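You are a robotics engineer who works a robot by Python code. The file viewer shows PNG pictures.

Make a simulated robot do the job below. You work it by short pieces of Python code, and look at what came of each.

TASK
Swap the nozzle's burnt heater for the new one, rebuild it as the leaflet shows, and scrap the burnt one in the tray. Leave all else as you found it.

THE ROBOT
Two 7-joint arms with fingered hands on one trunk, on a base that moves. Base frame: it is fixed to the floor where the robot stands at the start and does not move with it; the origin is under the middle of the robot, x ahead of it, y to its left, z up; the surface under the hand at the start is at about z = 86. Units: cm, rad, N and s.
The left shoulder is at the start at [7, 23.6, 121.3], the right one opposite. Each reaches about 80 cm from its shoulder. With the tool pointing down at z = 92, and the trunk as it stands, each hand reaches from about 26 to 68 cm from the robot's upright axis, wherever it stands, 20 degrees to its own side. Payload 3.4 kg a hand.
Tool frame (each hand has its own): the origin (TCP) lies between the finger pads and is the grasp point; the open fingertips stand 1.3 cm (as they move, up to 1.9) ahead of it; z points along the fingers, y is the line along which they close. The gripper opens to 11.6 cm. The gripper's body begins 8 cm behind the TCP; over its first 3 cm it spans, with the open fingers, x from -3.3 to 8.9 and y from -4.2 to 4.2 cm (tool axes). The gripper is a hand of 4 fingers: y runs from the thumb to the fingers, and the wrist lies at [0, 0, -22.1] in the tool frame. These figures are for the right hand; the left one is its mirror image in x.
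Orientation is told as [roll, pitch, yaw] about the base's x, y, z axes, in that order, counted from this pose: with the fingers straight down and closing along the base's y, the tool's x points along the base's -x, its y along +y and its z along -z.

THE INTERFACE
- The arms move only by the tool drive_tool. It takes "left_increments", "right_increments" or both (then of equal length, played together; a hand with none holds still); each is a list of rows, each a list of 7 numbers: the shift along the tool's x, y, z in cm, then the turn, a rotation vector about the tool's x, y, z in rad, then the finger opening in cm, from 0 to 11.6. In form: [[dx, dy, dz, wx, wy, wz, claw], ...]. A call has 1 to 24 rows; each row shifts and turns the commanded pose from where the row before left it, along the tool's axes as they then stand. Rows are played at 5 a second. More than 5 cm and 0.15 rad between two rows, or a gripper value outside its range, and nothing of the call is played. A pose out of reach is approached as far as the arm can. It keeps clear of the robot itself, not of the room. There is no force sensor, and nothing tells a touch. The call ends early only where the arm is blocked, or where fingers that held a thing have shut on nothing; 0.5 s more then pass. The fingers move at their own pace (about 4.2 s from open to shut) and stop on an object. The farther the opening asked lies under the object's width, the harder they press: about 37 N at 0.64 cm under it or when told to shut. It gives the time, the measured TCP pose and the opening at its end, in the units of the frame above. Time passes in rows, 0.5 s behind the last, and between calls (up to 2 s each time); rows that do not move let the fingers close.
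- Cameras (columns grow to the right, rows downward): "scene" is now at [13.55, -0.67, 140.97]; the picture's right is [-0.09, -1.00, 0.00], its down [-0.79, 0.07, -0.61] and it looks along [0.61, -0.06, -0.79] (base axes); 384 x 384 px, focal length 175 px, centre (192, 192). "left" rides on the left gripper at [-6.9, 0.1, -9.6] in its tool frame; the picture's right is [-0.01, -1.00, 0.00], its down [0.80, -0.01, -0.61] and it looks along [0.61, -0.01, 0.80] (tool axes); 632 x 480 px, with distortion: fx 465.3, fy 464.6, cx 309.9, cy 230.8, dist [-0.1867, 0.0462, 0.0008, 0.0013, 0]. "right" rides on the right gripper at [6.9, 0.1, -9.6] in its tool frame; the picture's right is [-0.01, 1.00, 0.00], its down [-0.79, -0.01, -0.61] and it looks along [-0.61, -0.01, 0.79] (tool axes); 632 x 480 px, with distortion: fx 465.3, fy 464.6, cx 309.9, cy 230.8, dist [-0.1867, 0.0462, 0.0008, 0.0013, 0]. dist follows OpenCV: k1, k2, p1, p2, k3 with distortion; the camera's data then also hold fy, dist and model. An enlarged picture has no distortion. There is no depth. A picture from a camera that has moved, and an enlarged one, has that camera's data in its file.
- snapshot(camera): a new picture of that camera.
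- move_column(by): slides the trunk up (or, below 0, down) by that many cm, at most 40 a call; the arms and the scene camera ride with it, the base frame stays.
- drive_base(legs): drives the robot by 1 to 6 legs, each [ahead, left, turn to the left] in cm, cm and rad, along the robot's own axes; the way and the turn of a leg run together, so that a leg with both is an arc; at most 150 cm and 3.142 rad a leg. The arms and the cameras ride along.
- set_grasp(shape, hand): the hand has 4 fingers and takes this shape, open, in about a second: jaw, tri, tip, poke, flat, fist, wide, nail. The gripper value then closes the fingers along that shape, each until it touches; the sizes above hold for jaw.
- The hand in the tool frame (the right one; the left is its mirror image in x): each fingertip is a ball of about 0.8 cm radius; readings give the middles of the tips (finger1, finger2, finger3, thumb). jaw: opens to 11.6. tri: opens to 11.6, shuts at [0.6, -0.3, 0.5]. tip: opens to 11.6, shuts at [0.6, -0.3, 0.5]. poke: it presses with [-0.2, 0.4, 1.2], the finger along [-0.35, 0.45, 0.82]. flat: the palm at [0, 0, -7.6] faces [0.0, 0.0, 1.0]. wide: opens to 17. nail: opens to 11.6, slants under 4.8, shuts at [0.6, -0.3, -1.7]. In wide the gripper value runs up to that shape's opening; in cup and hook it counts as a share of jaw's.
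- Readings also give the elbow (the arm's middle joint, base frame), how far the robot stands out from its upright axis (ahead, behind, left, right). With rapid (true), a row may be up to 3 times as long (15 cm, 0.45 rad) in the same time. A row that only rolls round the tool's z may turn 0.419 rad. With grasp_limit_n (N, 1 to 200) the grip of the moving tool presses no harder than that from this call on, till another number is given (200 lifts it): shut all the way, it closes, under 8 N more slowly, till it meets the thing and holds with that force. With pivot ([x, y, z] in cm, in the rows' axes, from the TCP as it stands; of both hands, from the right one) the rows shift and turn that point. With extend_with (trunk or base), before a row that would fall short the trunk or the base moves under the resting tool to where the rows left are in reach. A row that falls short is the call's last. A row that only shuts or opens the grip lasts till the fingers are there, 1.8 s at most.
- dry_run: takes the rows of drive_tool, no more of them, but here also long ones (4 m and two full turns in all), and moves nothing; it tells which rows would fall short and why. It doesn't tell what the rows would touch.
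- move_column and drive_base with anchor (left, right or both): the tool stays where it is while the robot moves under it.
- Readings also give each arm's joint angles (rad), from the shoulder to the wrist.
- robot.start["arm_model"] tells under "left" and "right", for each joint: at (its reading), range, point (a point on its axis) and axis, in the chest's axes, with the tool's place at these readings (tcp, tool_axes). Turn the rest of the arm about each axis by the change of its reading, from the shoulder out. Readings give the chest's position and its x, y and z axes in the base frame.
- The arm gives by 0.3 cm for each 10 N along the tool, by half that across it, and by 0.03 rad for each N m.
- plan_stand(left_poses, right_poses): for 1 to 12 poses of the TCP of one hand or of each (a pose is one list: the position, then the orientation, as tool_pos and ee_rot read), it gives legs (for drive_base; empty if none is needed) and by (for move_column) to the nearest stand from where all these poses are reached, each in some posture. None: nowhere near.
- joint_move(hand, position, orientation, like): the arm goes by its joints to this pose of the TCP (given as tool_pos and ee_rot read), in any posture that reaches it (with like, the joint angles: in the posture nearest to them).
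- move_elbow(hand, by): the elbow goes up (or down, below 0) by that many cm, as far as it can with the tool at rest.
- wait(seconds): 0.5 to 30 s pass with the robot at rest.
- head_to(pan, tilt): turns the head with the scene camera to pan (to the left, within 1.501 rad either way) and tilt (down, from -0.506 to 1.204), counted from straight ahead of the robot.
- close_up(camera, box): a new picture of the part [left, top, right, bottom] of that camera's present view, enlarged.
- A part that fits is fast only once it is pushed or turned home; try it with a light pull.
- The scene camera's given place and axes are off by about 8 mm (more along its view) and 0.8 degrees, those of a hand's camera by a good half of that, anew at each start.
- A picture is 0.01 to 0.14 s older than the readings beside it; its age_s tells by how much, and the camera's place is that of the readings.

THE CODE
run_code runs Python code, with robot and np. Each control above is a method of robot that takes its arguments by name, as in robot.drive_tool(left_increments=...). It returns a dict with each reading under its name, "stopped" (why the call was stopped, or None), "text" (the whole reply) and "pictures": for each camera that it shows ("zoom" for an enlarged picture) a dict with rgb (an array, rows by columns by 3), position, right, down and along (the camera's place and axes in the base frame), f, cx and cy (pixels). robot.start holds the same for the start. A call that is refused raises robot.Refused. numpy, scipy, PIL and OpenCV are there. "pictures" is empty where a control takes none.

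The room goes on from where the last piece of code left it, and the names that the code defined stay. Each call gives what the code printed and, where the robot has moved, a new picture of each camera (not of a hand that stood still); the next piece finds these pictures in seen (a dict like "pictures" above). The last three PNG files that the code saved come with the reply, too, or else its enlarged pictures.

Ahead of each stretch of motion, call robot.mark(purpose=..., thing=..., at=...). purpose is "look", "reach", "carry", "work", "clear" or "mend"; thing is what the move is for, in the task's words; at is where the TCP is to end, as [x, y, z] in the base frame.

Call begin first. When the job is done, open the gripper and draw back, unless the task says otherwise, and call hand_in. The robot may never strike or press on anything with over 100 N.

Request:
begin()

```text
The code runs in /workdir/runs/start0.
time: 0.0
left_tool_pos: [36.03, 19.97, 109.22]
left_ee_rot: [-0.002, 0.001, 0.001]
left_grip_width: 11.6
left_shape: jaw
left_fingertips: [[-1.91, 6.56, 0.48], [1.88, 6.64, 0.5], [1.85, -6.51, 0.58], [-1.84, -6.58, 0.55]]
left_joint angles: [1.405, 1.012, -1.028, 2.232, -1.388, 1.939, -0.34]
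left_elbow: [23.49, 45.43, 120.27]
right_tool_pos: [55.67, -11.83, 111.89]
right_ee_rot: [0.002, 0.001, 0.002]
right_grip_width: 11.59
right_shape: jaw
right_fingertips: [[1.87, 6.56, 0.53], [-1.92, 6.65, 0.52], [-1.9, -6.6, 0.5], [1.96, -6.58, 0.47]]
right_joint angles: [1.621, 0.347, -1.213, 1.164, -1.681, 1.934, 2.375]
right_elbow: [33.5, -30.41, 123.92]
trunk travel left (down, up): [-72.0, 22.0]
robot x, y, heading: [-0.23, -0.05, 0.001]
stands out: [60.7, 26.3, 52.6, 37.9]
chest position: [0.34, 0.1, 121.31]
chest axes: [[1.0, 0.0, -0.003], [0.0, 1.0, -0.0006], [0.003, 0.0006, 1.0]]
head pan, tilt: [-0.093, 0.908]
at 0 s; pictures: scene, right, left
```

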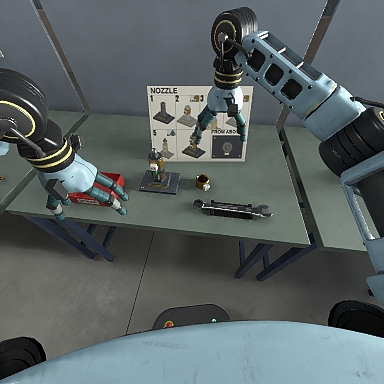

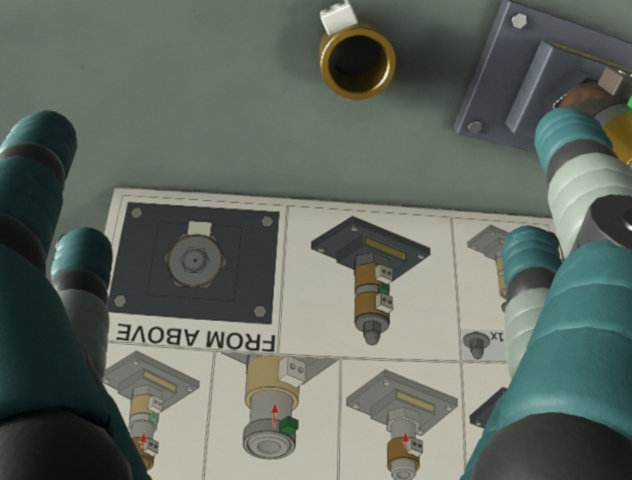

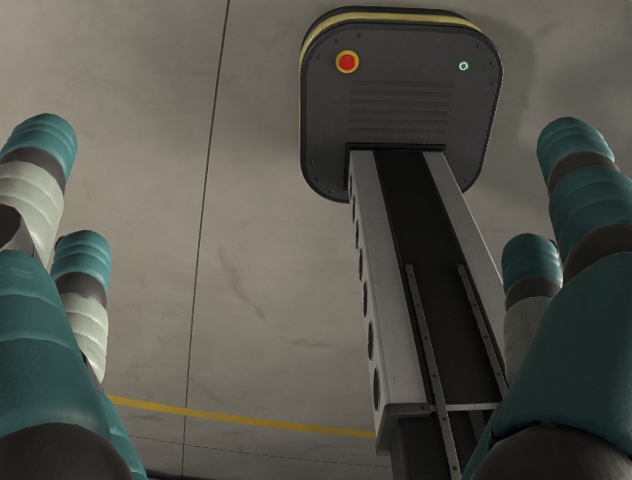

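```python
from PIL import Image
def save(p,name):
    Image.fromarray(p['rgb']).save(name)
def cu(cam,box,name):
    r=robot.close_up(camera=cam,box=box)
    p=r['pictures']['zoom']; save(p,name); return p
z1=cu('scene',[140,75,260,175],'z1.png')
z2=cu('scene',[130,135,220,205],'z2.png')
z3=cu('scene',[180,170,290,240],'z3.png')
print({k:v for k,v in z1.items() if k!='rgb'}, z1['rgb'].shape)
print(robot.start.keys())
print(robot.start['arm_model'])
```

```text
{'position': array([ 13.55,  -0.67, 140.97]), 'right': array([-9.220e-02, -9.957e-01,  8.000e-04]), 'down': array([-0.786 ,  0.0723, -0.6139]), 'along': array([ 0.6112, -0.0573, -0.7894]), 'f': 560.9, 'cx': 166.4, 'cy': 406.4, 'age_s': 0.018} (384, 384, 3)
dict_keys(['stopped', 'text', 'time', 'left_tool_pos', 'left_ee_rot', 'left_grip_width', 'left_shape', 'left_fingertips', 'left_joint angles', 'left_elbow', 'right_tool_pos', 'right_ee_rot', 'right_grip_width', 'right_shape', 'right_fingertips', 'right_joint angles', 'right_elbow', 'trunk travel left (down, up)', 'robot x, y, heading', 'stands out', 'chest position', 'chest axes', 'head pan, tilt', 'pictures', 'arm_model'])
{'left': {'at': [1.40586, 1.01299, -1.02852, 2.23297, -1.38806, 1.93924, -0.33999], 'range': [[-1.15192, 2.96706], [-0.40143, 2.56563], [-2.56563, 2.56563], [0.03491, 2.51327], [-2.86234, 2.86234], [-2.00713, 2.00713], [-3.00197, 3.00197]], 'point': [[6.64, 16.85, 0.04], [6.64, 23.54, 0.04], [10.92, 30.5, -0.65], [23.22, 45.45, -1.16], [28.82, 38.02, 2.85], [35.22, 19.87, 10.31], [35.25, 19.88, 4.81]], 'axis': [[0.0, -1.0, -0.0006], [0.1613, -0.0005, 0.9869], [-0.5225, -0.8484, 0.0849], [0.2939, -0.2727, -0.9161], [-0.3099, 0.8795, -0.3612], [0.9425, 0.3341, 0.0047], [-0.0048, -0.0005, 1.0]], 'slides': [False, False, False, False, False, False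, False], 'tcp': [35.33, 19.88, -11.84], 'tool_axes': [[-1.0, -0.0006, -0.0048], [-0.0006, 1.0, 0.0005], [0.0048, 0.0005, -1.0]]}, 'right': {'at': [1.62211, 0.34715, -1.21213, 1.16344, -1.6804, 1.93348, 2.37592], 'range': [[-1.15192, 2.96706], [-0.40143, 2.56563], [-2.56563, 2.56563], [0.03491, 2.51327], [-2.86234, 2.86234], [-2.00713, 2.00713], [-3.00197, 3.00197]], 'point': [[6.64, -16.99, 0.02], [6.64, -23.68, 0.02], [14.34, -26.47, 0.43], [33.17, -30.46, 2.46], [41.59, -25.81, 5.66], [54.93, -11.92, 13.05], [54.96, -11.91, 7.55]], 'axis': [[0.0, -1.0, -0.0006], [0.0543, 0.0006, -0.9985], [0.9389, -0.3403, 0.0509], [-0.1701, -0.3306, 0.9283], [0.6466, 0.6735, 0.3583], [-0.7206, 0.6934, -0.003], [0.0047, 0.0006, -1.0]], 'slides': [False, False, False, False, False, False, False], 'tcp': [55.03, -11.9, -9.09], 'tool_axes': [[-1.0, 0.0006, -0.0047], [0.0006, 1.0, 0.0006], [0.0047, 0.0006, -1.0]]}}
at 0 s; pictures: z1.png, z2.png, z3.png
```

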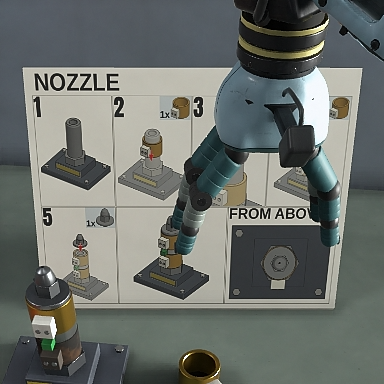

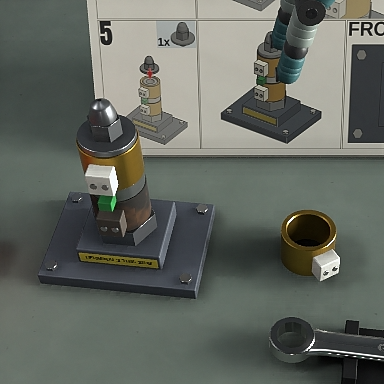

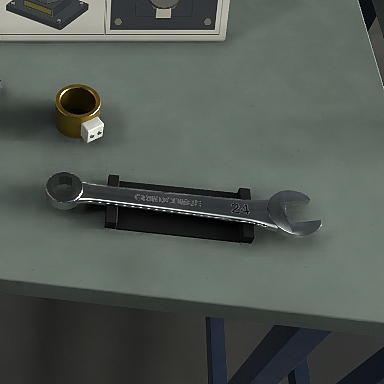

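```python
def cu(cam,box,name,scale=2):
    r=robot.close_up(camera=cam,box=box)
    p=r['pictures']['zoom']
    im=Image.fromarray(p['rgb']); im=im.resize((im.width*scale,im.height*scale),Image.LANCZOS); im.save(name); return p
z1=cu('scene',[130,140,190,200],'z1.png')
z2=cu('scene',[145,84,205,144],'z2.png')
z3=cu('scene',[145,115,205,175],'z3.png')
```

```text
at 0 s; pictures: z1.png, z2.png, z3.png
```

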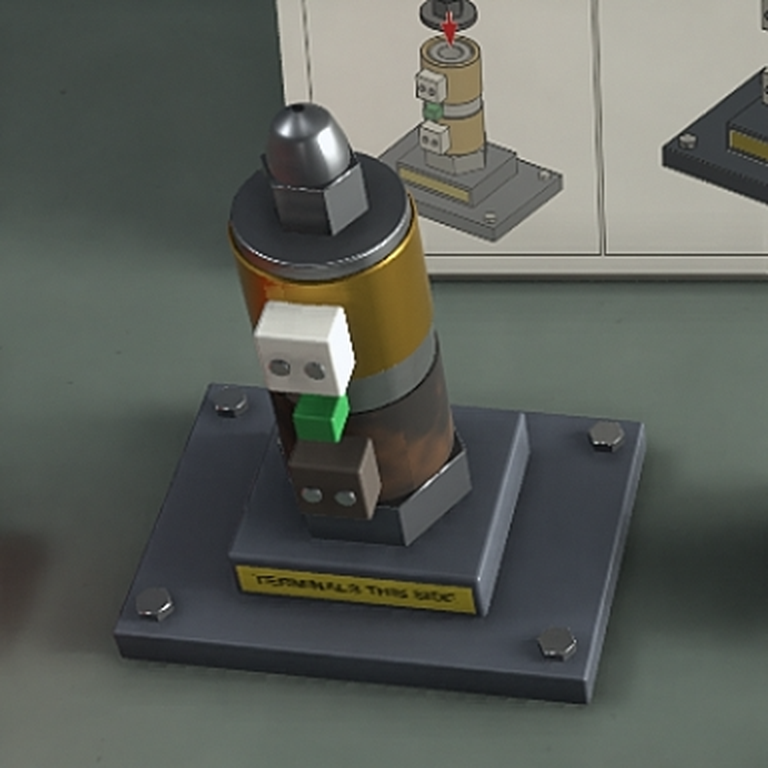

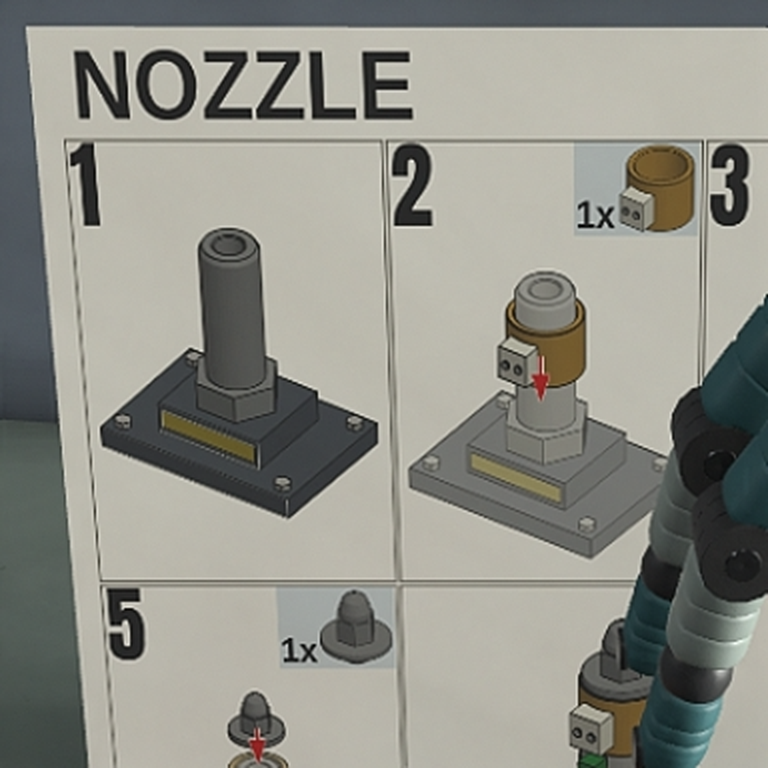

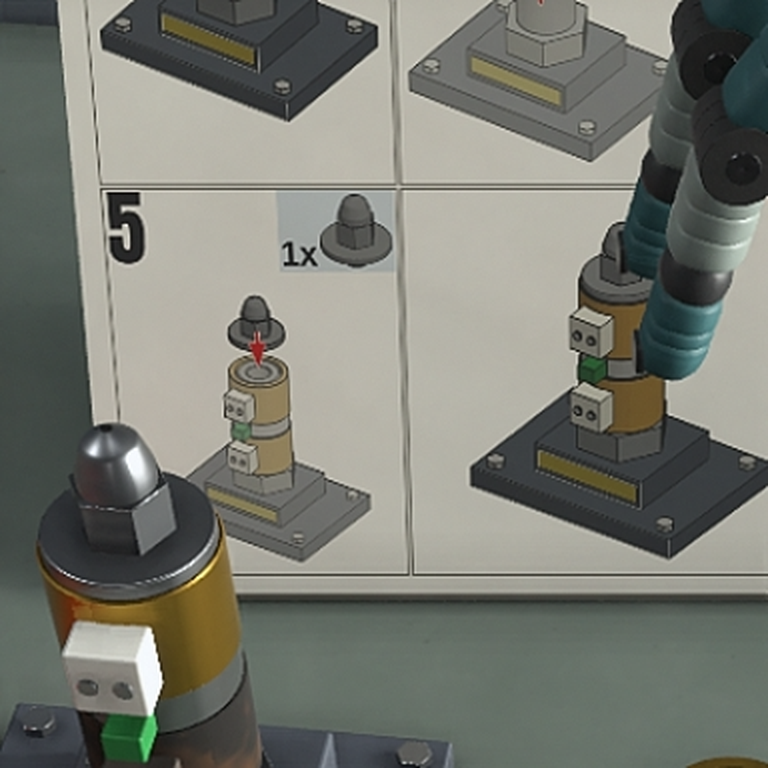

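```python
def cur(cam,box,name,scale=1,rot=True):
    r=robot.close_up(camera=cam,box=box)
    p=r['pictures']['zoom']
    im=Image.fromarray(p['rgb']); im=im.resize((int(im.width*scale),int(im.height*scale)),Image.LANCZOS)
    if rot: im=im.rotate(180)
    im.save(name); return p
a=cur('right',[90,320,350,480],'z1.png',1.5)
b=cur('right',[280,200,560,480],'z2.png',1.5)
c=cur('right',[90,180,300,360],'z3.png',1.5)
print(a['rgb'].shape)
```

```text
(479, 632, 3)
at 0 s; pictures: z1.png, z2.png, z3.png
```

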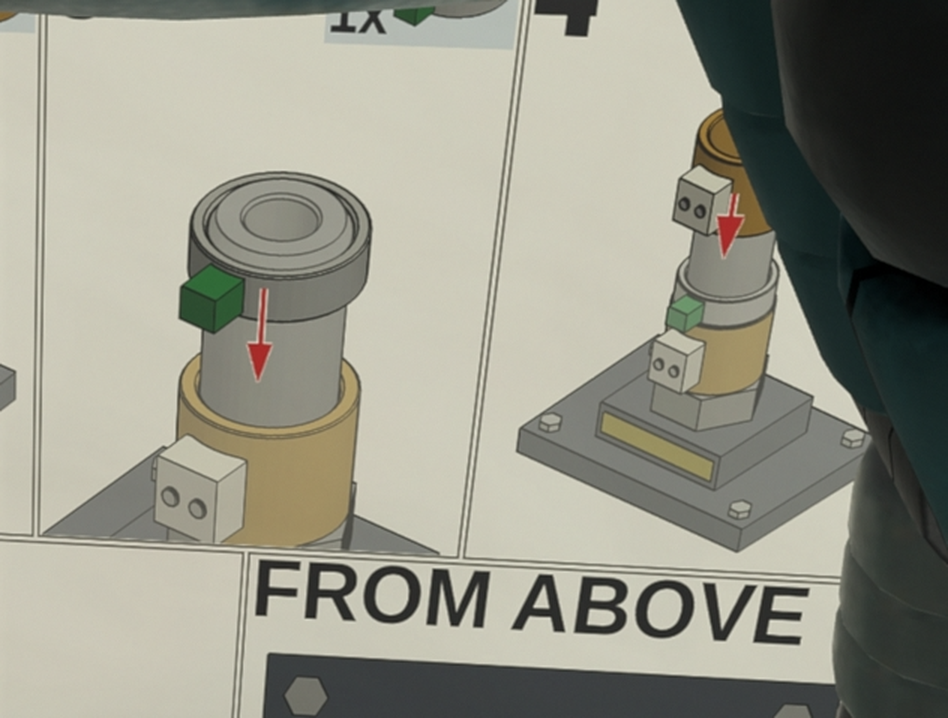

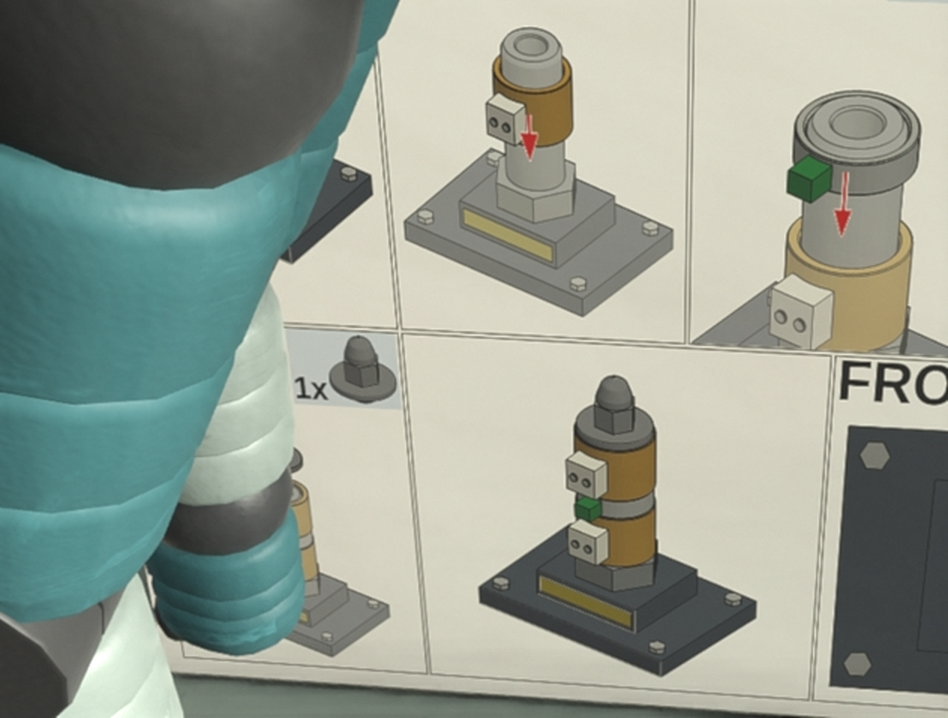

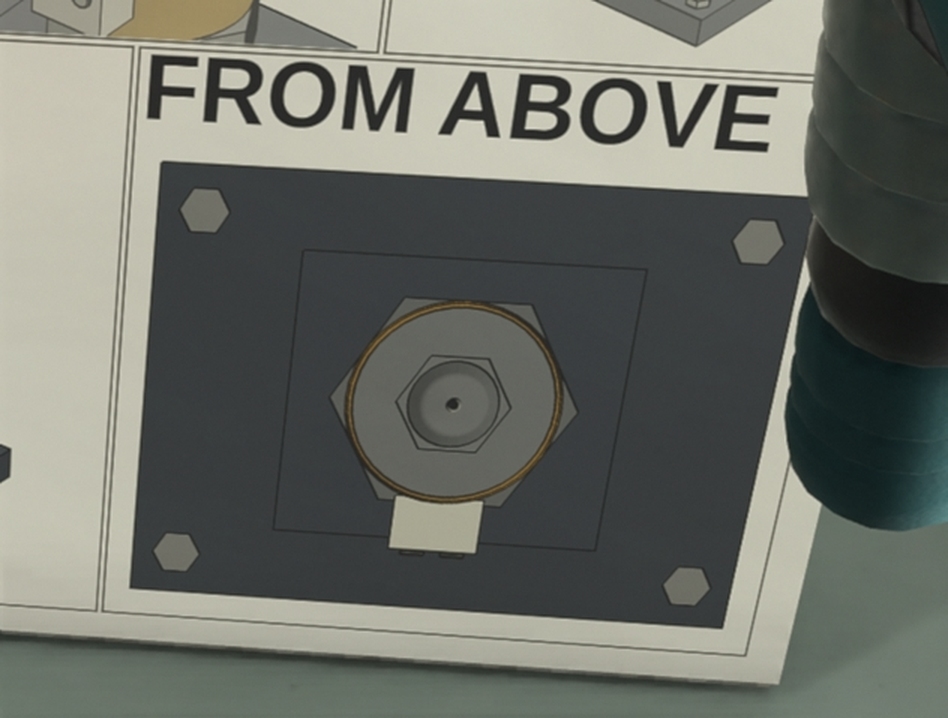

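```python
import cv2
from scipy.spatial.transform import Rotation as Rot
def ray(p,u,v):
    if 'dist' in p and p['dist'] is not None:
        K=np.array([[p['f'],0,p['cx']],[0,p.get('fy',p['f']),p['cy']],[0,0,1.]])
        x,y=cv2.undistortPointsIter(np.array([[[u,v]]],float),K,np.array(p['dist'],float),None,None,(3,50,1e-9))[0,0]
    else:
        x=(u-p['cx'])/p['f']; y=(v-p['cy'])/p.get('fy',p['f'])
    d=np.array(p['along'])+x*np.array(p['right'])+y*np.array(p['down'])
    return np.array(p['position'],float), d/np.linalg.norm(d)
def onz(p,u,v,z):
    o,d=ray(p,u,v); return o+d*(z-o[2])/d[2]
def proj(p,X):
    X=np.atleast_2d(X)-np.array(p['position'])
    c=np.stack([X@np.array(p['right']),X@np.array(p['down']),X@np.array(p['along'])],1)
    x=c[:,0]/c[:,2]; y=c[:,1]/c[:,2]
    if 'dist' in p and p['dist'] is not None:
        k1,k2,p1,p2,k3=p['dist']; r2=x*x+y*y; k=1+k1*r2+k2*r2*r2+k3*r2**3
        x,y=x*k+2*p1*x*y+p2*(r2+2*x*x), y*k+p1*(r2+2*y*y)+2*p2*x*y
    return np.stack([p['cx']+p['f']*x,p['cy']+p.get('fy',p['f'])*y],1)
def tri(obs):
    A=np.zeros((3,3));b=np.zeros(3);R=[]
    for p,u,v in obs:
        o,d=ray(p,u,v);M=np.eye(3)-np.outer(d,d);A+=M;b+=M@o;R.append((o,d))
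    X=np.linalg.solve(A,b)
    return X,[float(np.linalg.norm(np.cross(X-o,d))) for o,d in R]
S0=robot.start['pictures']
print({k:v for k,v in S0['right'].items() if k!='rgb'})
zN=cu('scene',[130,140,190,200],'z0.png')
zH=cu('scene',[178,160,238,220],'z1.png')
zT=cu('scene',[60,155,140,235],'z2.png')
rN=cur('right',[300,0,632,200],'z3.png',1.5,False)
print({k:v for k,v in rN.items() if k!='rgb'},rN['rgb'].shape)
```

```text
{'position': array([ 48.73, -11.65, 121.55]), 'right': array([ 0.0099,  1.    , -0.    ]), 'down': array([ 0.7959, -0.0078,  0.6053]), 'along': array([ 0.6053, -0.006 , -0.796 ]), 'f': 465.3, 'cx': 309.9, 'cy': 230.8, 'fy': 464.6, 'dist': array([-0.1867,  0.0462,  0.0008,  0.0013,  0.    ]), 'model': 'radial', 'age_s': 0.048}
{'position': array([ 48.73, -11.65, 121.55]), 'right': array([ 0.0099,  1.    , -0.    ]), 'down': array([ 0.7959, -0.0078,  0.6053]), 'along': array([ 0.6053, -0.006 , -0.796 ]), 'f': 767.8, 'cx': 17.3, 'cy': 482.7, 'age_s': 0.048} (479, 632, 3)
at 0 s; pictures: z1.png, z2.png, z3.png
```

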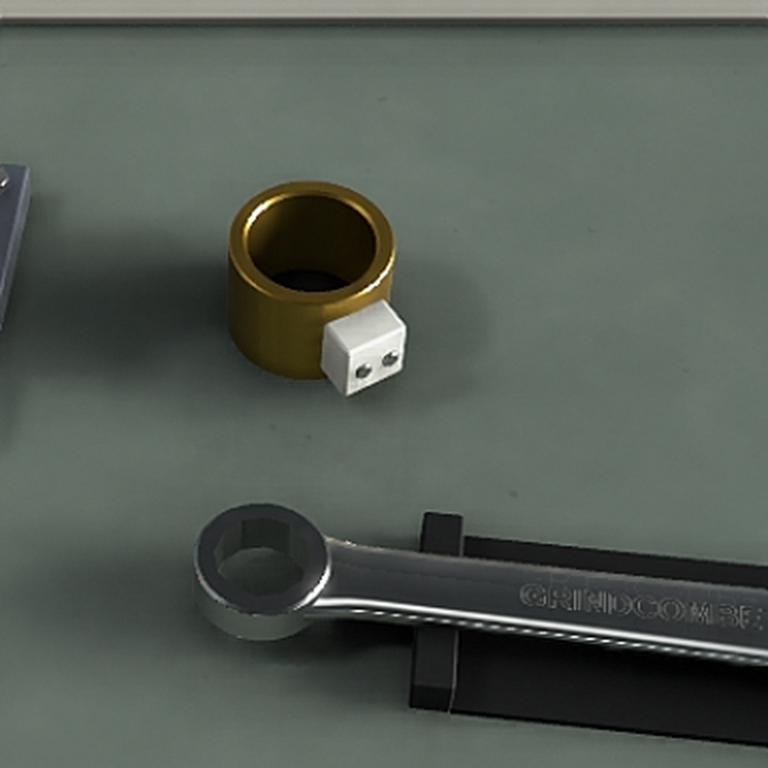

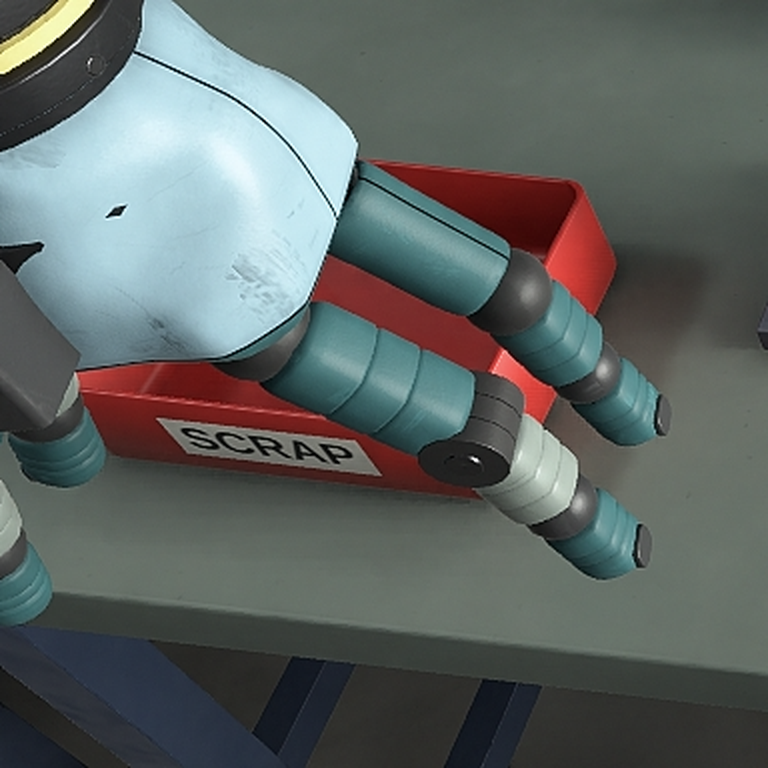

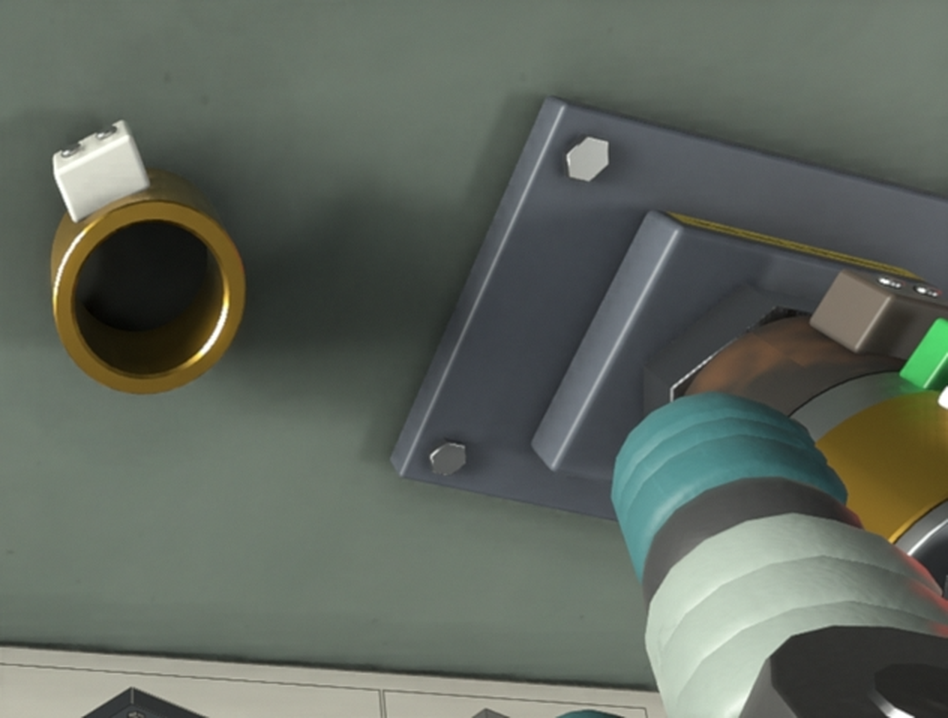

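```python
np.set_printoptions(precision=2,suppress=True,linewidth=150)
def s(p,u,v,k): return (p,u/k,v/k)
print('FR bolt',tri([s(zN,556,640,2),s(rN,588,159,1.5)]))
print('BR bolt',tri([s(zN,605,433,2),s(rN,449,458,1.5)]))
print('plate FR',tri([s(zN,588,680,2),s(rN,563,101,1.5)]))
print('plate BR',tri([s(zN,645,423,2),s(rN,402,477,1.5)]))
print('plate FR bottom',tri([s(zN,588,703,2),s(rN,548,97,1.5)]))
print('block FR',tri([s(zN,480,580,2),s(rN,680,225,1.5)]))
print('block BR',tri([s(zN,523,413,2),s(rN,555,469,1.5)]))
print('heater top',tri([s(zH,312,241,2),s(rN,149,297,1.5)]))
print('term',tri([s(zH,347,350,2),s(rN,130,135,1.5)]),tri([s(zH,405,327,2),s(rN,56,170,1.5)]))
for n,(u,v) in dict(FL=(154,601),BL=(230,400),FR=(556,640),BR=(605,433)).items(): print(n,onz(zN,u/2,v/2,87.6))
for z in (100,102,104): print(onz(zN,299/2,108/2,z))
print(onz(zH,262/2,558/2,89))
```

```text
FR bolt (array([55.13,  2.53, 89.43]), [0.10324335278359319, 0.10324335278359865])
BR bolt (array([63.22,  0.71, 89.56]), [0.05791164943066737, 0.057911649430656416])
plate FR (array([53.85,  1.67, 89.06]), [0.11638121303805726, 0.11638121303804855])
plate BR (array([63.91, -0.52, 89.24]), [0.12694543131423006, 0.12694543131423042])
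plate FR bottom (array([53.95,  1.76, 87.82]), [0.12169339774056981, 0.12169339774056669])
block FR (array([56.35,  4.58, 90.96]), [0.11189246752304706, 0.11189246752306833])
block BR (array([62.86,  3.17, 91.09]), [0.08770297026964638, 0.08770297026964663])
heater top (array([57.85, -8.68, 91.51]), [0.09614826185117743, 0.09614826185118734])
term (array([54.25, -9.28, 90.71]), [0.09697018003394973, 0.09697018003395774]) (array([ 55.02, -11.08,  90.63]), [0.11619091185052614, 0.11619091185054074])
FL [59.19 14.85 87.6 ]
BL [67.7  13.05 87.6 ]
FR [56.52  2.56 87.6 ]
BR [65.05  0.72 87.6 ]
[ 66.73   8.61 100.  ]
[ 64.14   8.15 102.  ]
[ 61.54   7.7  104.  ]
[48.35 -6.26 89.  ]
at 0 s; pictures: none, as the robot has not moved
```

```python
zR=cu('scene',[184,188,216,220],'z1.png')
zTip=cu('scene',[138,143,170,175],'z2.png')
zRH=cu('scene',[188,95,252,159],'z3.png')
print(zR['f'],zTip['f'],zRH['f'])
```

```text
2103.5 2103.5 1051.7
at 0 s; pictures: z1.png, z2.png, z3.png
```

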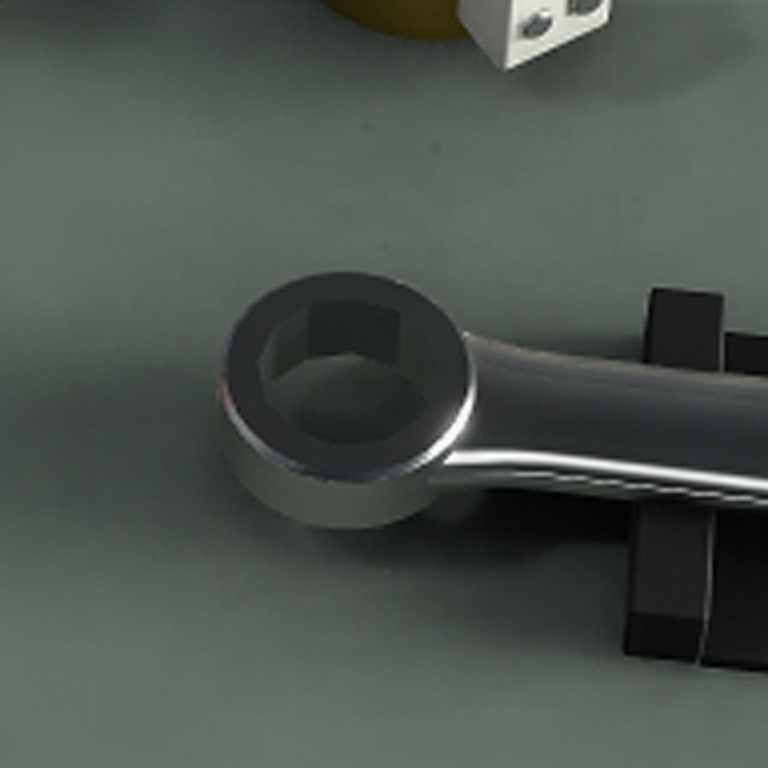

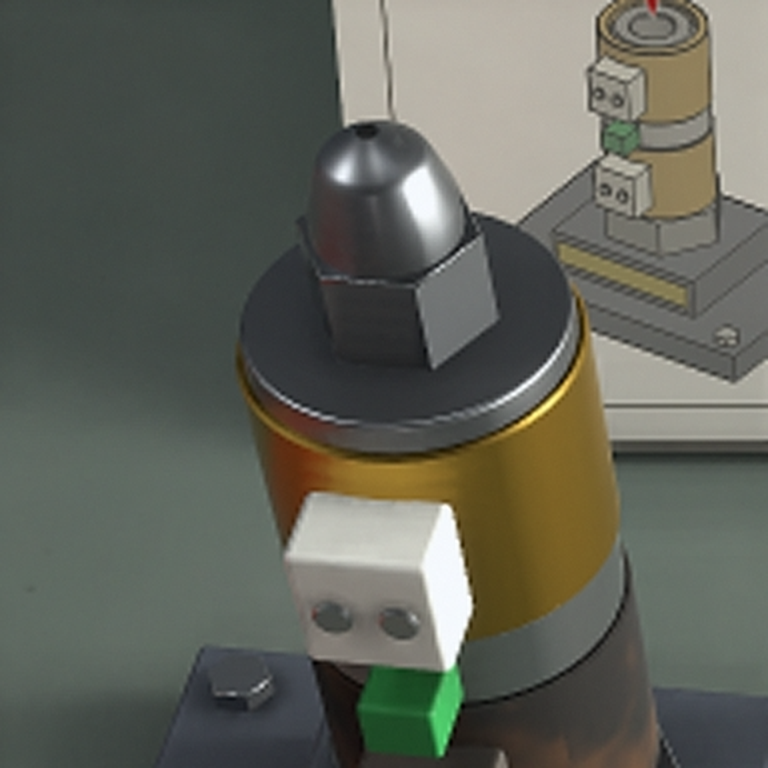

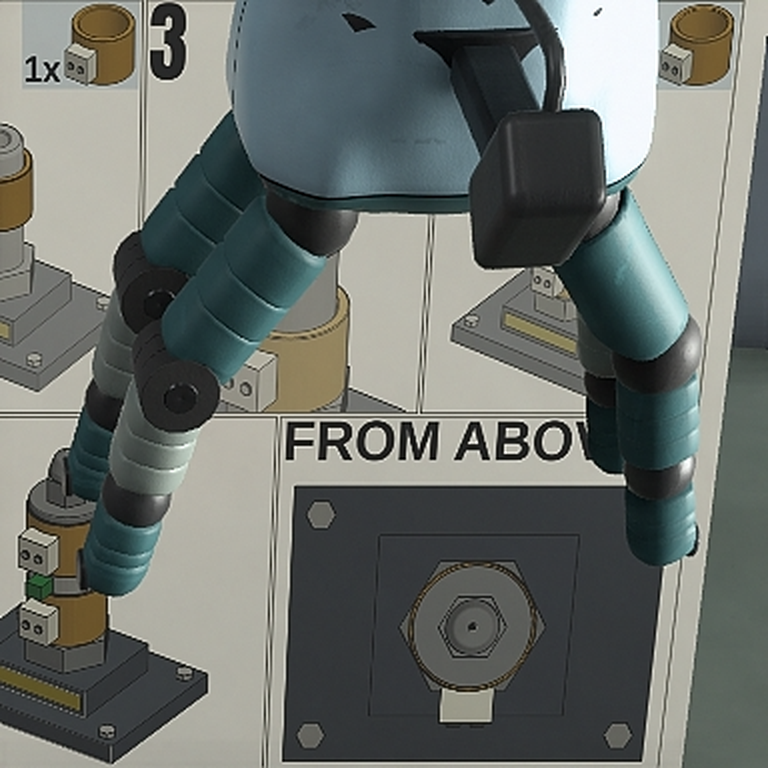

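```python
from PIL import ImageDraw
R0=np.diag([-1.,1,-1])
def Rof(rpy): return Rot.from_euler('xyz',rpy).as_matrix()@R0
def rpyof(R): return Rot.from_matrix(R@R0.T).as_euler('xyz')
last=robot.start
def pose(h,r=None):
    r=r or last
    return np.array(r[h+'_tool_pos'],float),Rof(r[h+'_ee_rot'])
def tips(h,r=None):
    r=r or last
    p,R=pose(h,r); return p+np.array(r[h+'_fingertips'])@R.T
def overlay(p,pts,name,scale=2,rad=None,lines=()):
    im=Image.fromarray(p['rgb']); im=im.resize((int(im.width*scale),int(im.height*scale)),Image.LANCZOS)
    d=ImageDraw.Draw(im)
    for X in pts:
        u,v=proj(p,X)[0]*scale
        r=3 if rad is None else rad*p['f']*scale/((np.array(X)-p['position'])@p['along'])
        d.ellipse([u-r,v-r,u+r,v+r],outline=(255,0,0))
    for L in lines:
        q=proj(p,np.array(L))*scale
        d.line([tuple(x) for x in q],fill=(255,0,255),width=1)
    im.save(name)
zJ=cu('scene',[240,190,280,230],'z1.png')
overlay(zRH,tips('right'),'z2.png',2,0.8)
overlay(S0['right'],tips('right'),'z3.png',1.5,0.8)
```

```text
at 0 s; pictures: z1.png, z2.png, z3.png
```

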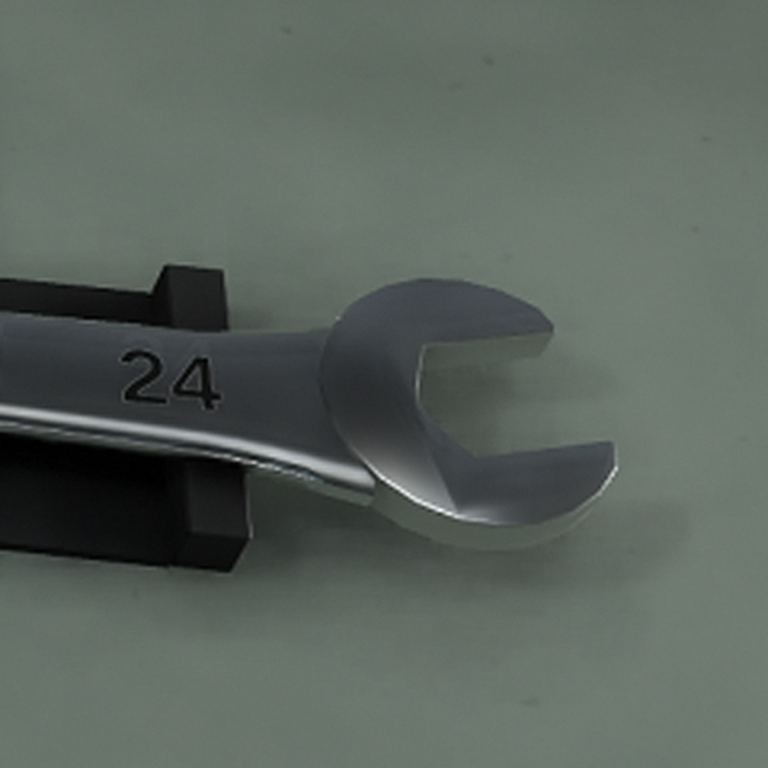

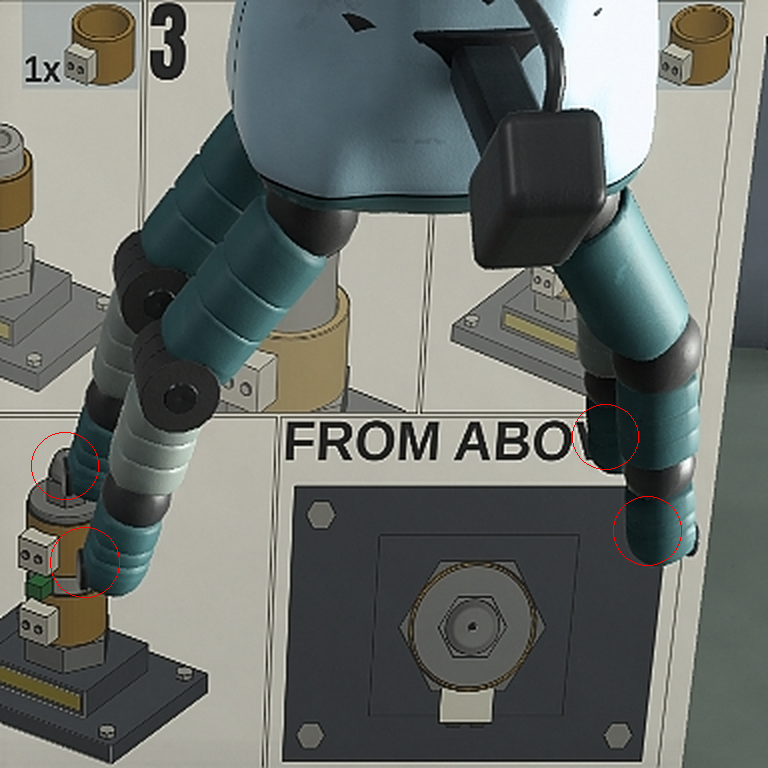

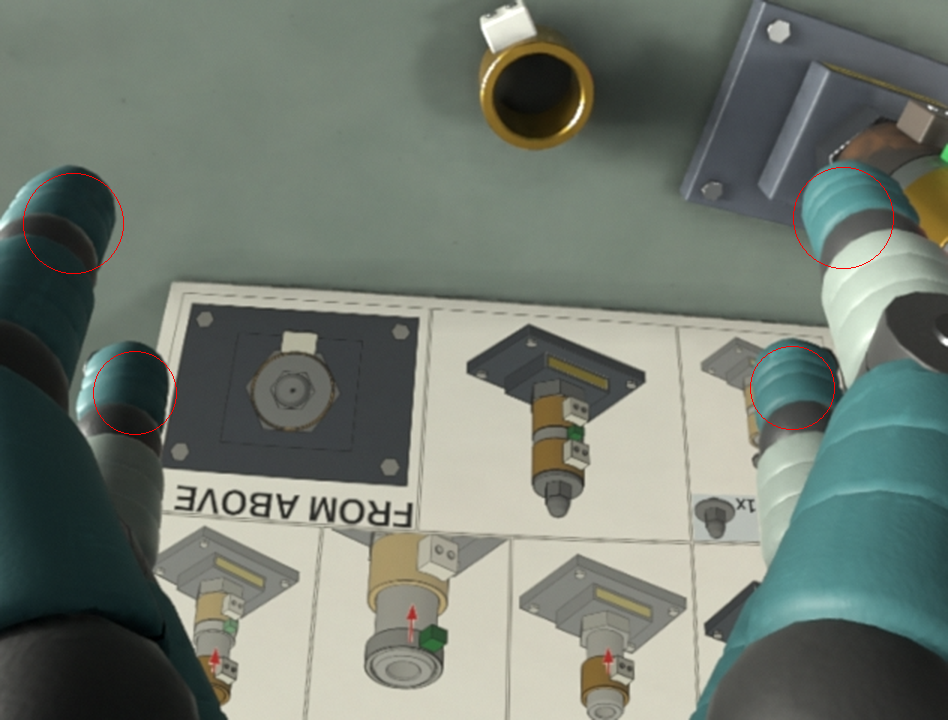

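```python
for z in (88,89,90):
    print(z,onz(zR,348/2,370/2,z),[onz(zJ,u/2,v/2,z) for u,v in [(422,346),(553,330),(474,458),(613,441)]])
d=np.radians
L=[[47,-16.5,89,0,0,d(82)],[47,-16.5,105,0,0,d(82)],[63,21,104,0,0,d(63)],[55,20,104,0,0,d(125)],[61,8,109,0,0,d(-12)],[61,8,94,0,0,d(-12)],[58.5,-8.7,89,0,0,d(22)],[58.5,-8.7,109,0,0,d(22)],[58,31,90,0,0,d(-12)]]
Rr=[[63,8,104,0,0,0],[61,10,104,0,0,d(90)],[59,8,104,0,0,d(180)],[61,6,110,0,0,d(-90)],[62.5,9.5,110,0,0,d(45)]]
r=robot.plan_stand(left_poses=L,right_poses=Rr); print(r)
for n,(u,v) in dict(edgeL=(10,210),edgeM=(160,227),edgeR=(309,244)).items(): print(n,onz(S0['scene'],u,v,86.5))
for n,(u,v) in dict(footL=(103,261),footR=(238,278),footR2=(262,281)).items(): print(n,onz(S0['scene'],u,v,0))
print('base front',onz(S0['scene'],192,305,25))
```

```text
88 [49.1  -6.39 88.  ] [array([ 45.05, -28.76,  88.  ]), array([ 45.17, -31.32,  88.  ]), array([ 42.62, -28.89,  88.  ]), array([ 42.73, -31.54,  88.  ])]
89 [48.43 -6.28 89.  ] [array([ 44.45, -28.23,  89.  ]), array([ 44.57, -30.74,  89.  ]), array([ 42.07, -28.36,  89.  ]), array([ 42.18, -30.96,  89.  ])]
90 [47.76 -6.17 90.  ] [array([ 43.86, -27.7 ,  90.  ]), array([ 43.97, -30.16,  90.  ]), array([ 41.52, -27.83,  90.  ]), array([ 41.63, -30.38,  90.  ])]
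{'stopped': None, 'text': 'legs: [[22.5, 0.0, 0.0]]\nby: 0.0', 'legs': [[22.5, 0.0, 0.0]], 'by': 0.0, 'pictures': {}}
edgeL [53.53 62.14 86.5 ]
edgeM [41.68  7.62 86.5 ]
edgeR [ 31.31 -39.96  86.5 ]
footL [61.2  64.48  0.  ]
footR [ 39.59 -37.27   0.  ]
footR2 [ 36.   -54.23   0.  ]
base front [23.78 -1.72 25.  ]
at 0 s; pictures: scene
```

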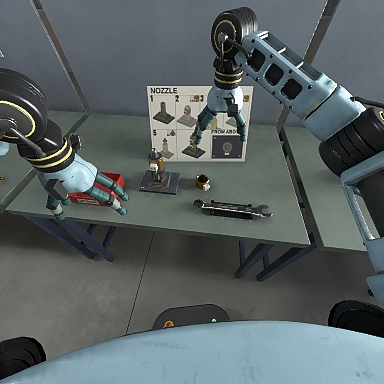

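```python
from scipy.optimize import least_squares
AM=robot.start['arm_model']
def fk(h,q):
    m=AM[h];R=np.eye(3);t=np.zeros(3);el=None
    for i in range(7):
        a=np.array(m['axis'][i]);p=np.array(m['point'][i])
        if i==3: el=R@p+t
        Ri=Rot.from_rotvec(a/np.linalg.norm(a)*(q[i]-m['at'][i])).as_matrix()
        t=t+R@(p-Ri@p);R=R@Ri
    return R@np.array(m['tcp'])+t,R@np.array(m['tool_axes']).T,el
def ik(h,pos,R,chest,q0):
    rg=np.array(AM[h]['range']).copy(); rg[6]=[-10,10]
    def f(q):
        p,Rq,_=fk(h,q)
        return np.r_[p+chest-pos,30*Rot.from_matrix(Rq@R.T).as_rotvec(),0.05*(q-q0)[:6]]
    s_=least_squares(f,np.clip(q0,rg[:,0]+.051,rg[:,1]-.051),bounds=(rg[:,0]+.05,rg[:,1]-.05))
    return s_.x,np.linalg.norm(s_.fun[:6]),fk(h,s_.x)[2]+chest
for bx,bz in [(15,0),(17,6)]:
    print('---',bx,bz)
    for h,P in (('left',L),('right',Rr)):
        q=np.array(AM[h]['at'])
        for p in P:
            q,e,el=ik(h,np.array(p[:3]),Rof(p[3:]),np.array([0.34+bx,0.1,121.3+bz]),q)
            print(h,np.array(p[:3]),round(np.degrees(p[5])),q,round(e,2),el)
```

```text
--- 15 0
left [ 47.  -16.5  89. ] 82 [ 1.21 -0.26 -1.6   1.37 -1.92  1.57  1.49] 0.0 [ 46.07  13.96 112.29]
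left [ 47.  -16.5 105. ] 82 [ 1.46 -0.3  -1.31  1.41 -1.72  1.84  1.54] 0.0 [ 47.25  12.98 119.36]
left [ 63  21 104] 63 [ 1.33  0.81 -1.12  1.75 -1.69  1.87  0.41] 0.0 [ 42.34  41.74 117.6 ]
left [ 55  20 104] 125 [ 1.27  0.96 -1.09  2.11 -1.59  1.86  1.71] 0.0 [ 39.29  44.66 117.5 ]
left [ 61   8 109] -12 [ 1.48  0.45 -1.16  1.66 -1.62  1.94 -0.59] 0.0 [ 47.75  33.18 120.19]
left [61  8 94] -12 [ 1.24  0.51 -1.33  1.7  -1.85  1.68 -0.63] 0.0 [ 46.09  34.49 113.76]
left [58.5 -8.7 89. ] 22 [ 1.2  -0.04 -1.46  1.27 -1.95  1.58  0.1 ] 0.0 [ 47.54  19.75 111.97]
left [ 58.5  -8.7 109. ] 22 [ 1.53 -0.09 -1.2   1.28 -1.72  1.91  0.15] 0.0 [ 49.01  18.56 121.32]
left [58 31 90] -12 [ 1.12  1.21 -1.34  1.92 -1.78  1.44 -1.08] 0.0 [ 33.28  48.27 116.65]
right [ 63   8 104] 0 [ 1.51 -0.09 -1.32  1.12 -1.73  1.77  2.75] 0.0 [ 48.98 -18.48 120.51]
right [ 61  10 104] 90 [ 1.51 -0.13 -1.33  1.14 -1.73  1.77  1.24] 0.0 [ 48.74 -17.33 120.46]
right [ 59   8 104] 180 [ 1.49 -0.02 -1.32  1.34 -1.71  1.79 -0.24] 0.0 [ 49.22 -20.18 119.79]
right [ 61   6 110] -90 [ 1.59 -0.01 -1.24  1.25 -1.65  1.89 -1.89] 0.0 [ 49.26 -20.58 122.87]
right [ 62.5   9.5 110. ] 45 [ 1.63 -0.17 -1.26  1.   -1.68  1.86 -4.33] 0.0 [ 48.34 -16.21 123.9 ]
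--- 17 6
left [ 47.  -16.5  89. ] 82 [ 1.08 -0.27 -1.68  1.33 -2.03  1.48  1.5 ] 0.0 [ 46.52  13.73 115.09]
left [ 47.  -16.5 105. ] 82 [ 1.32 -0.28 -1.4   1.49 -1.83  1.78  1.59] 0.0 [ 48.83  13.41 121.52]
left [ 63  21 104] 63 [ 1.21  0.89 -1.18  1.86 -1.75  1.74  0.45] 0.0 [ 42.52  43.15 121.67]
left [ 55  20 104] 125 [ 1.17  1.04 -1.18  2.21 -1.71  1.72  1.73] 0.0 [ 39.33  45.83 122.01]
left [ 61   8 109] -12 [ 1.37  0.52 -1.23  1.8  -1.69  1.85 -0.54] 0.0 [ 48.78  34.8  123.24]
left [61  8 94] -12 [ 1.14  0.53 -1.41  1.74 -1.95  1.57 -0.6 ] 0.0 [ 46.91  35.02 117.28]
left [58.5 -8.7 89. ] 22 [ 1.09 -0.04 -1.52  1.26 -2.05  1.49  0.12] 0.0 [ 48.22  19.76 114.95]
left [ 58.5  -8.7 109. ] 22 [ 1.39 -0.04 -1.26  1.43 -1.8   1.85  0.22] 0.0 [ 50.93  19.81 123.42]
left [58 31 90] -12 [ 1.    1.21 -1.41  1.91 -1.88  1.3  -1.05] 0.0 [ 34.57  48.27 121.22]
right [ 63   8 104] 0 [ 1.4  -0.03 -1.39  1.25 -1.79  1.69  2.82] 0.0 [ 50.9  -19.83 123.2 ]
right [ 61  10 104] 90 [ 1.39 -0.08 -1.4   1.26 -1.79  1.69  1.32] 0.0 [ 50.68 -18.53 123.14]
right [ 59   8 104] 180 [ 1.38  0.02 -1.4   1.44 -1.78  1.71 -0.18] 0.0 [ 50.97 -21.21 122.63]
right [ 61   6 110] -90 [ 1.47  0.05 -1.31  1.41 -1.71  1.8  -1.8 ] 0.0 [ 51.37 -22.16 125.48]
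right [ 62.5   9.5 110. ] 45 [ 1.5  -0.1  -1.33  1.19 -1.73  1.78 -4.23] 0.0 [ 50.89 -18.07 126.28]
at 0 s; pictures: none, as the robot has not moved
```

```python
pre={'zN':zN,'zH':zH,'zTip':zTip,'zJ':zJ,'zR':zR,'rN':rN,'ra':a,'rb':b,'rc':c,'zRH':zRH}
pre['zL1']=cu('scene',[143,82,207,146],'t.png'); pre['zL2']=cu('scene',[148,110,212,174],'t.png')
import os; os.remove('t.png')
robot.mark(purpose='reach',thing='nozzle',at=[53,20,109.2])
last=robot.drive_base(legs=[[17,0,0]])
print(last['text'])
```

```text
time: 2.1
left_tool_pos: [53.02, 20.21, 109.27]
left_ee_rot: [-0.001, 0.004, 0.005]
left_grip_width: 11.6
left_shape: jaw
left_fingertips: [[-1.91, 6.56, 0.48], [1.88, 6.64, 0.5], [1.85, -6.51, 0.58], [-1.84, -6.58, 0.55]]
left_joint angles: [1.405, 1.012, -1.028, 2.232, -1.388, 1.939, -0.34]
left_elbow: [40.24, 45.51, 120.0]
right_tool_pos: [73.04, -11.45, 111.76]
right_ee_rot: [-0.003, 0.003, 0.002]
right_grip_width: 11.59
right_shape: jaw
right_fingertips: [[1.87, 6.56, 0.53], [-1.92, 6.65, 0.52], [-1.9, -6.6, 0.5], [1.96, -6.58, 0.47]]
right_joint angles: [1.621, 0.346, -1.213, 1.162, -1.681, 1.934, 2.375]
right_elbow: [50.67, -30.12, 123.6]
trunk travel left (down, up): [-72.0, 22.0]
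robot x, y, heading: [16.59, -0.31, 0.005]
stands out: [60.9, 26.3, 52.6, 37.8]
chest position: [17.53, 0.07, 121.26]
chest axes: [[1.0, 0.0046, -0.0041], [-0.0046, 1.0, -0.0006], [0.0041, 0.0006, 1.0]]
head pan, tilt: [-0.093, 0.908]
at 2 s; pictures: scene, right, left, 021_zoom.png, 022_zoom.png
```

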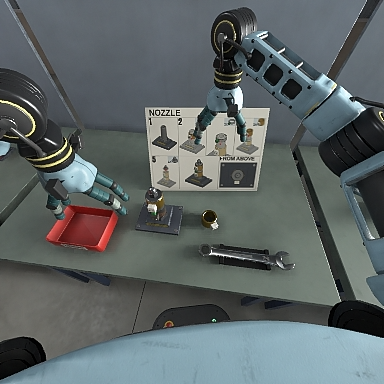

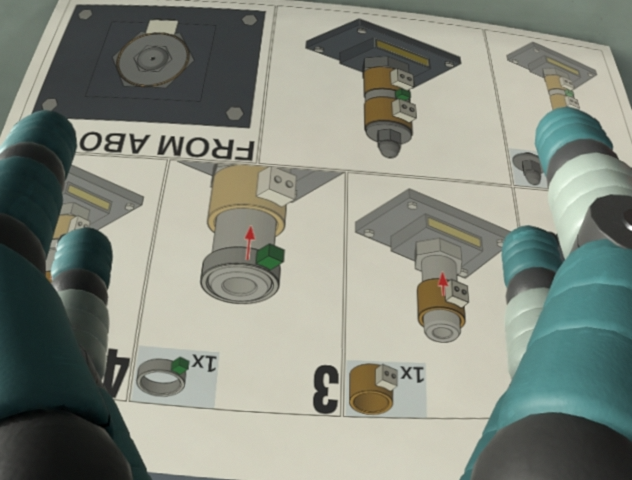

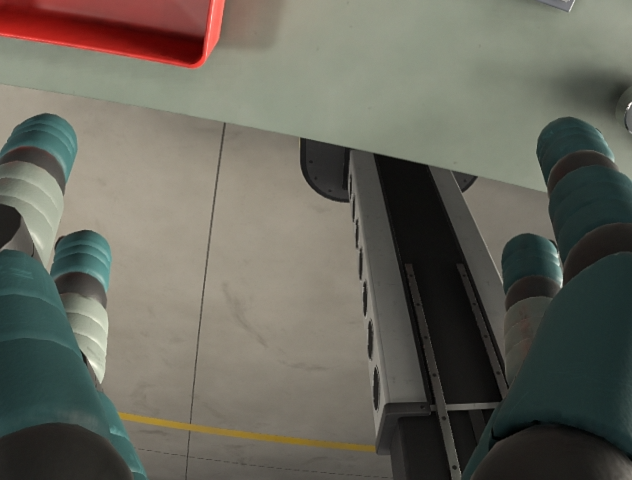

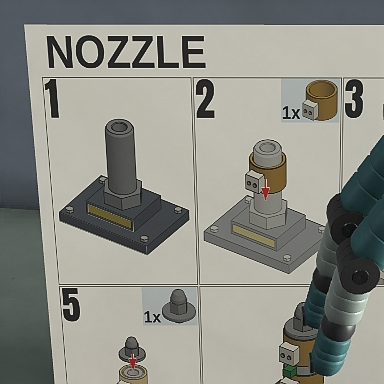

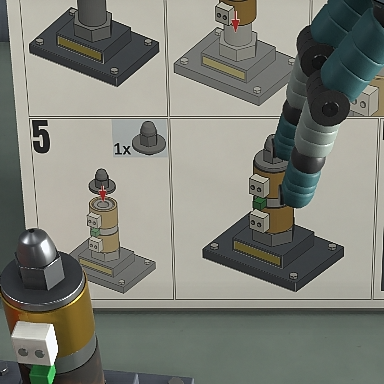

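```python
S1=dict(seen); r1=last
print({k:v for k,v in S1['scene'].items() if k!='rgb'})
bN=cu('scene',[128,180,188,240],'z1.png')
bH=cu('scene',[186,204,246,264],'z2.png')
bJ=cu('scene',[240,230,300,290],'z3.png')
```

```text
{'position': array([ 30.76,  -0.57, 140.95]), 'right': array([-0.09, -1.  ,  0.  ]), 'down': array([-0.79,  0.07, -0.61]), 'along': array([ 0.61, -0.05, -0.79]), 'f': 175.3, 'cx': 192.0, 'cy': 192.0, 'age_s': 0.04}
at 2 s; pictures: z1.png, z2.png, z3.png
```

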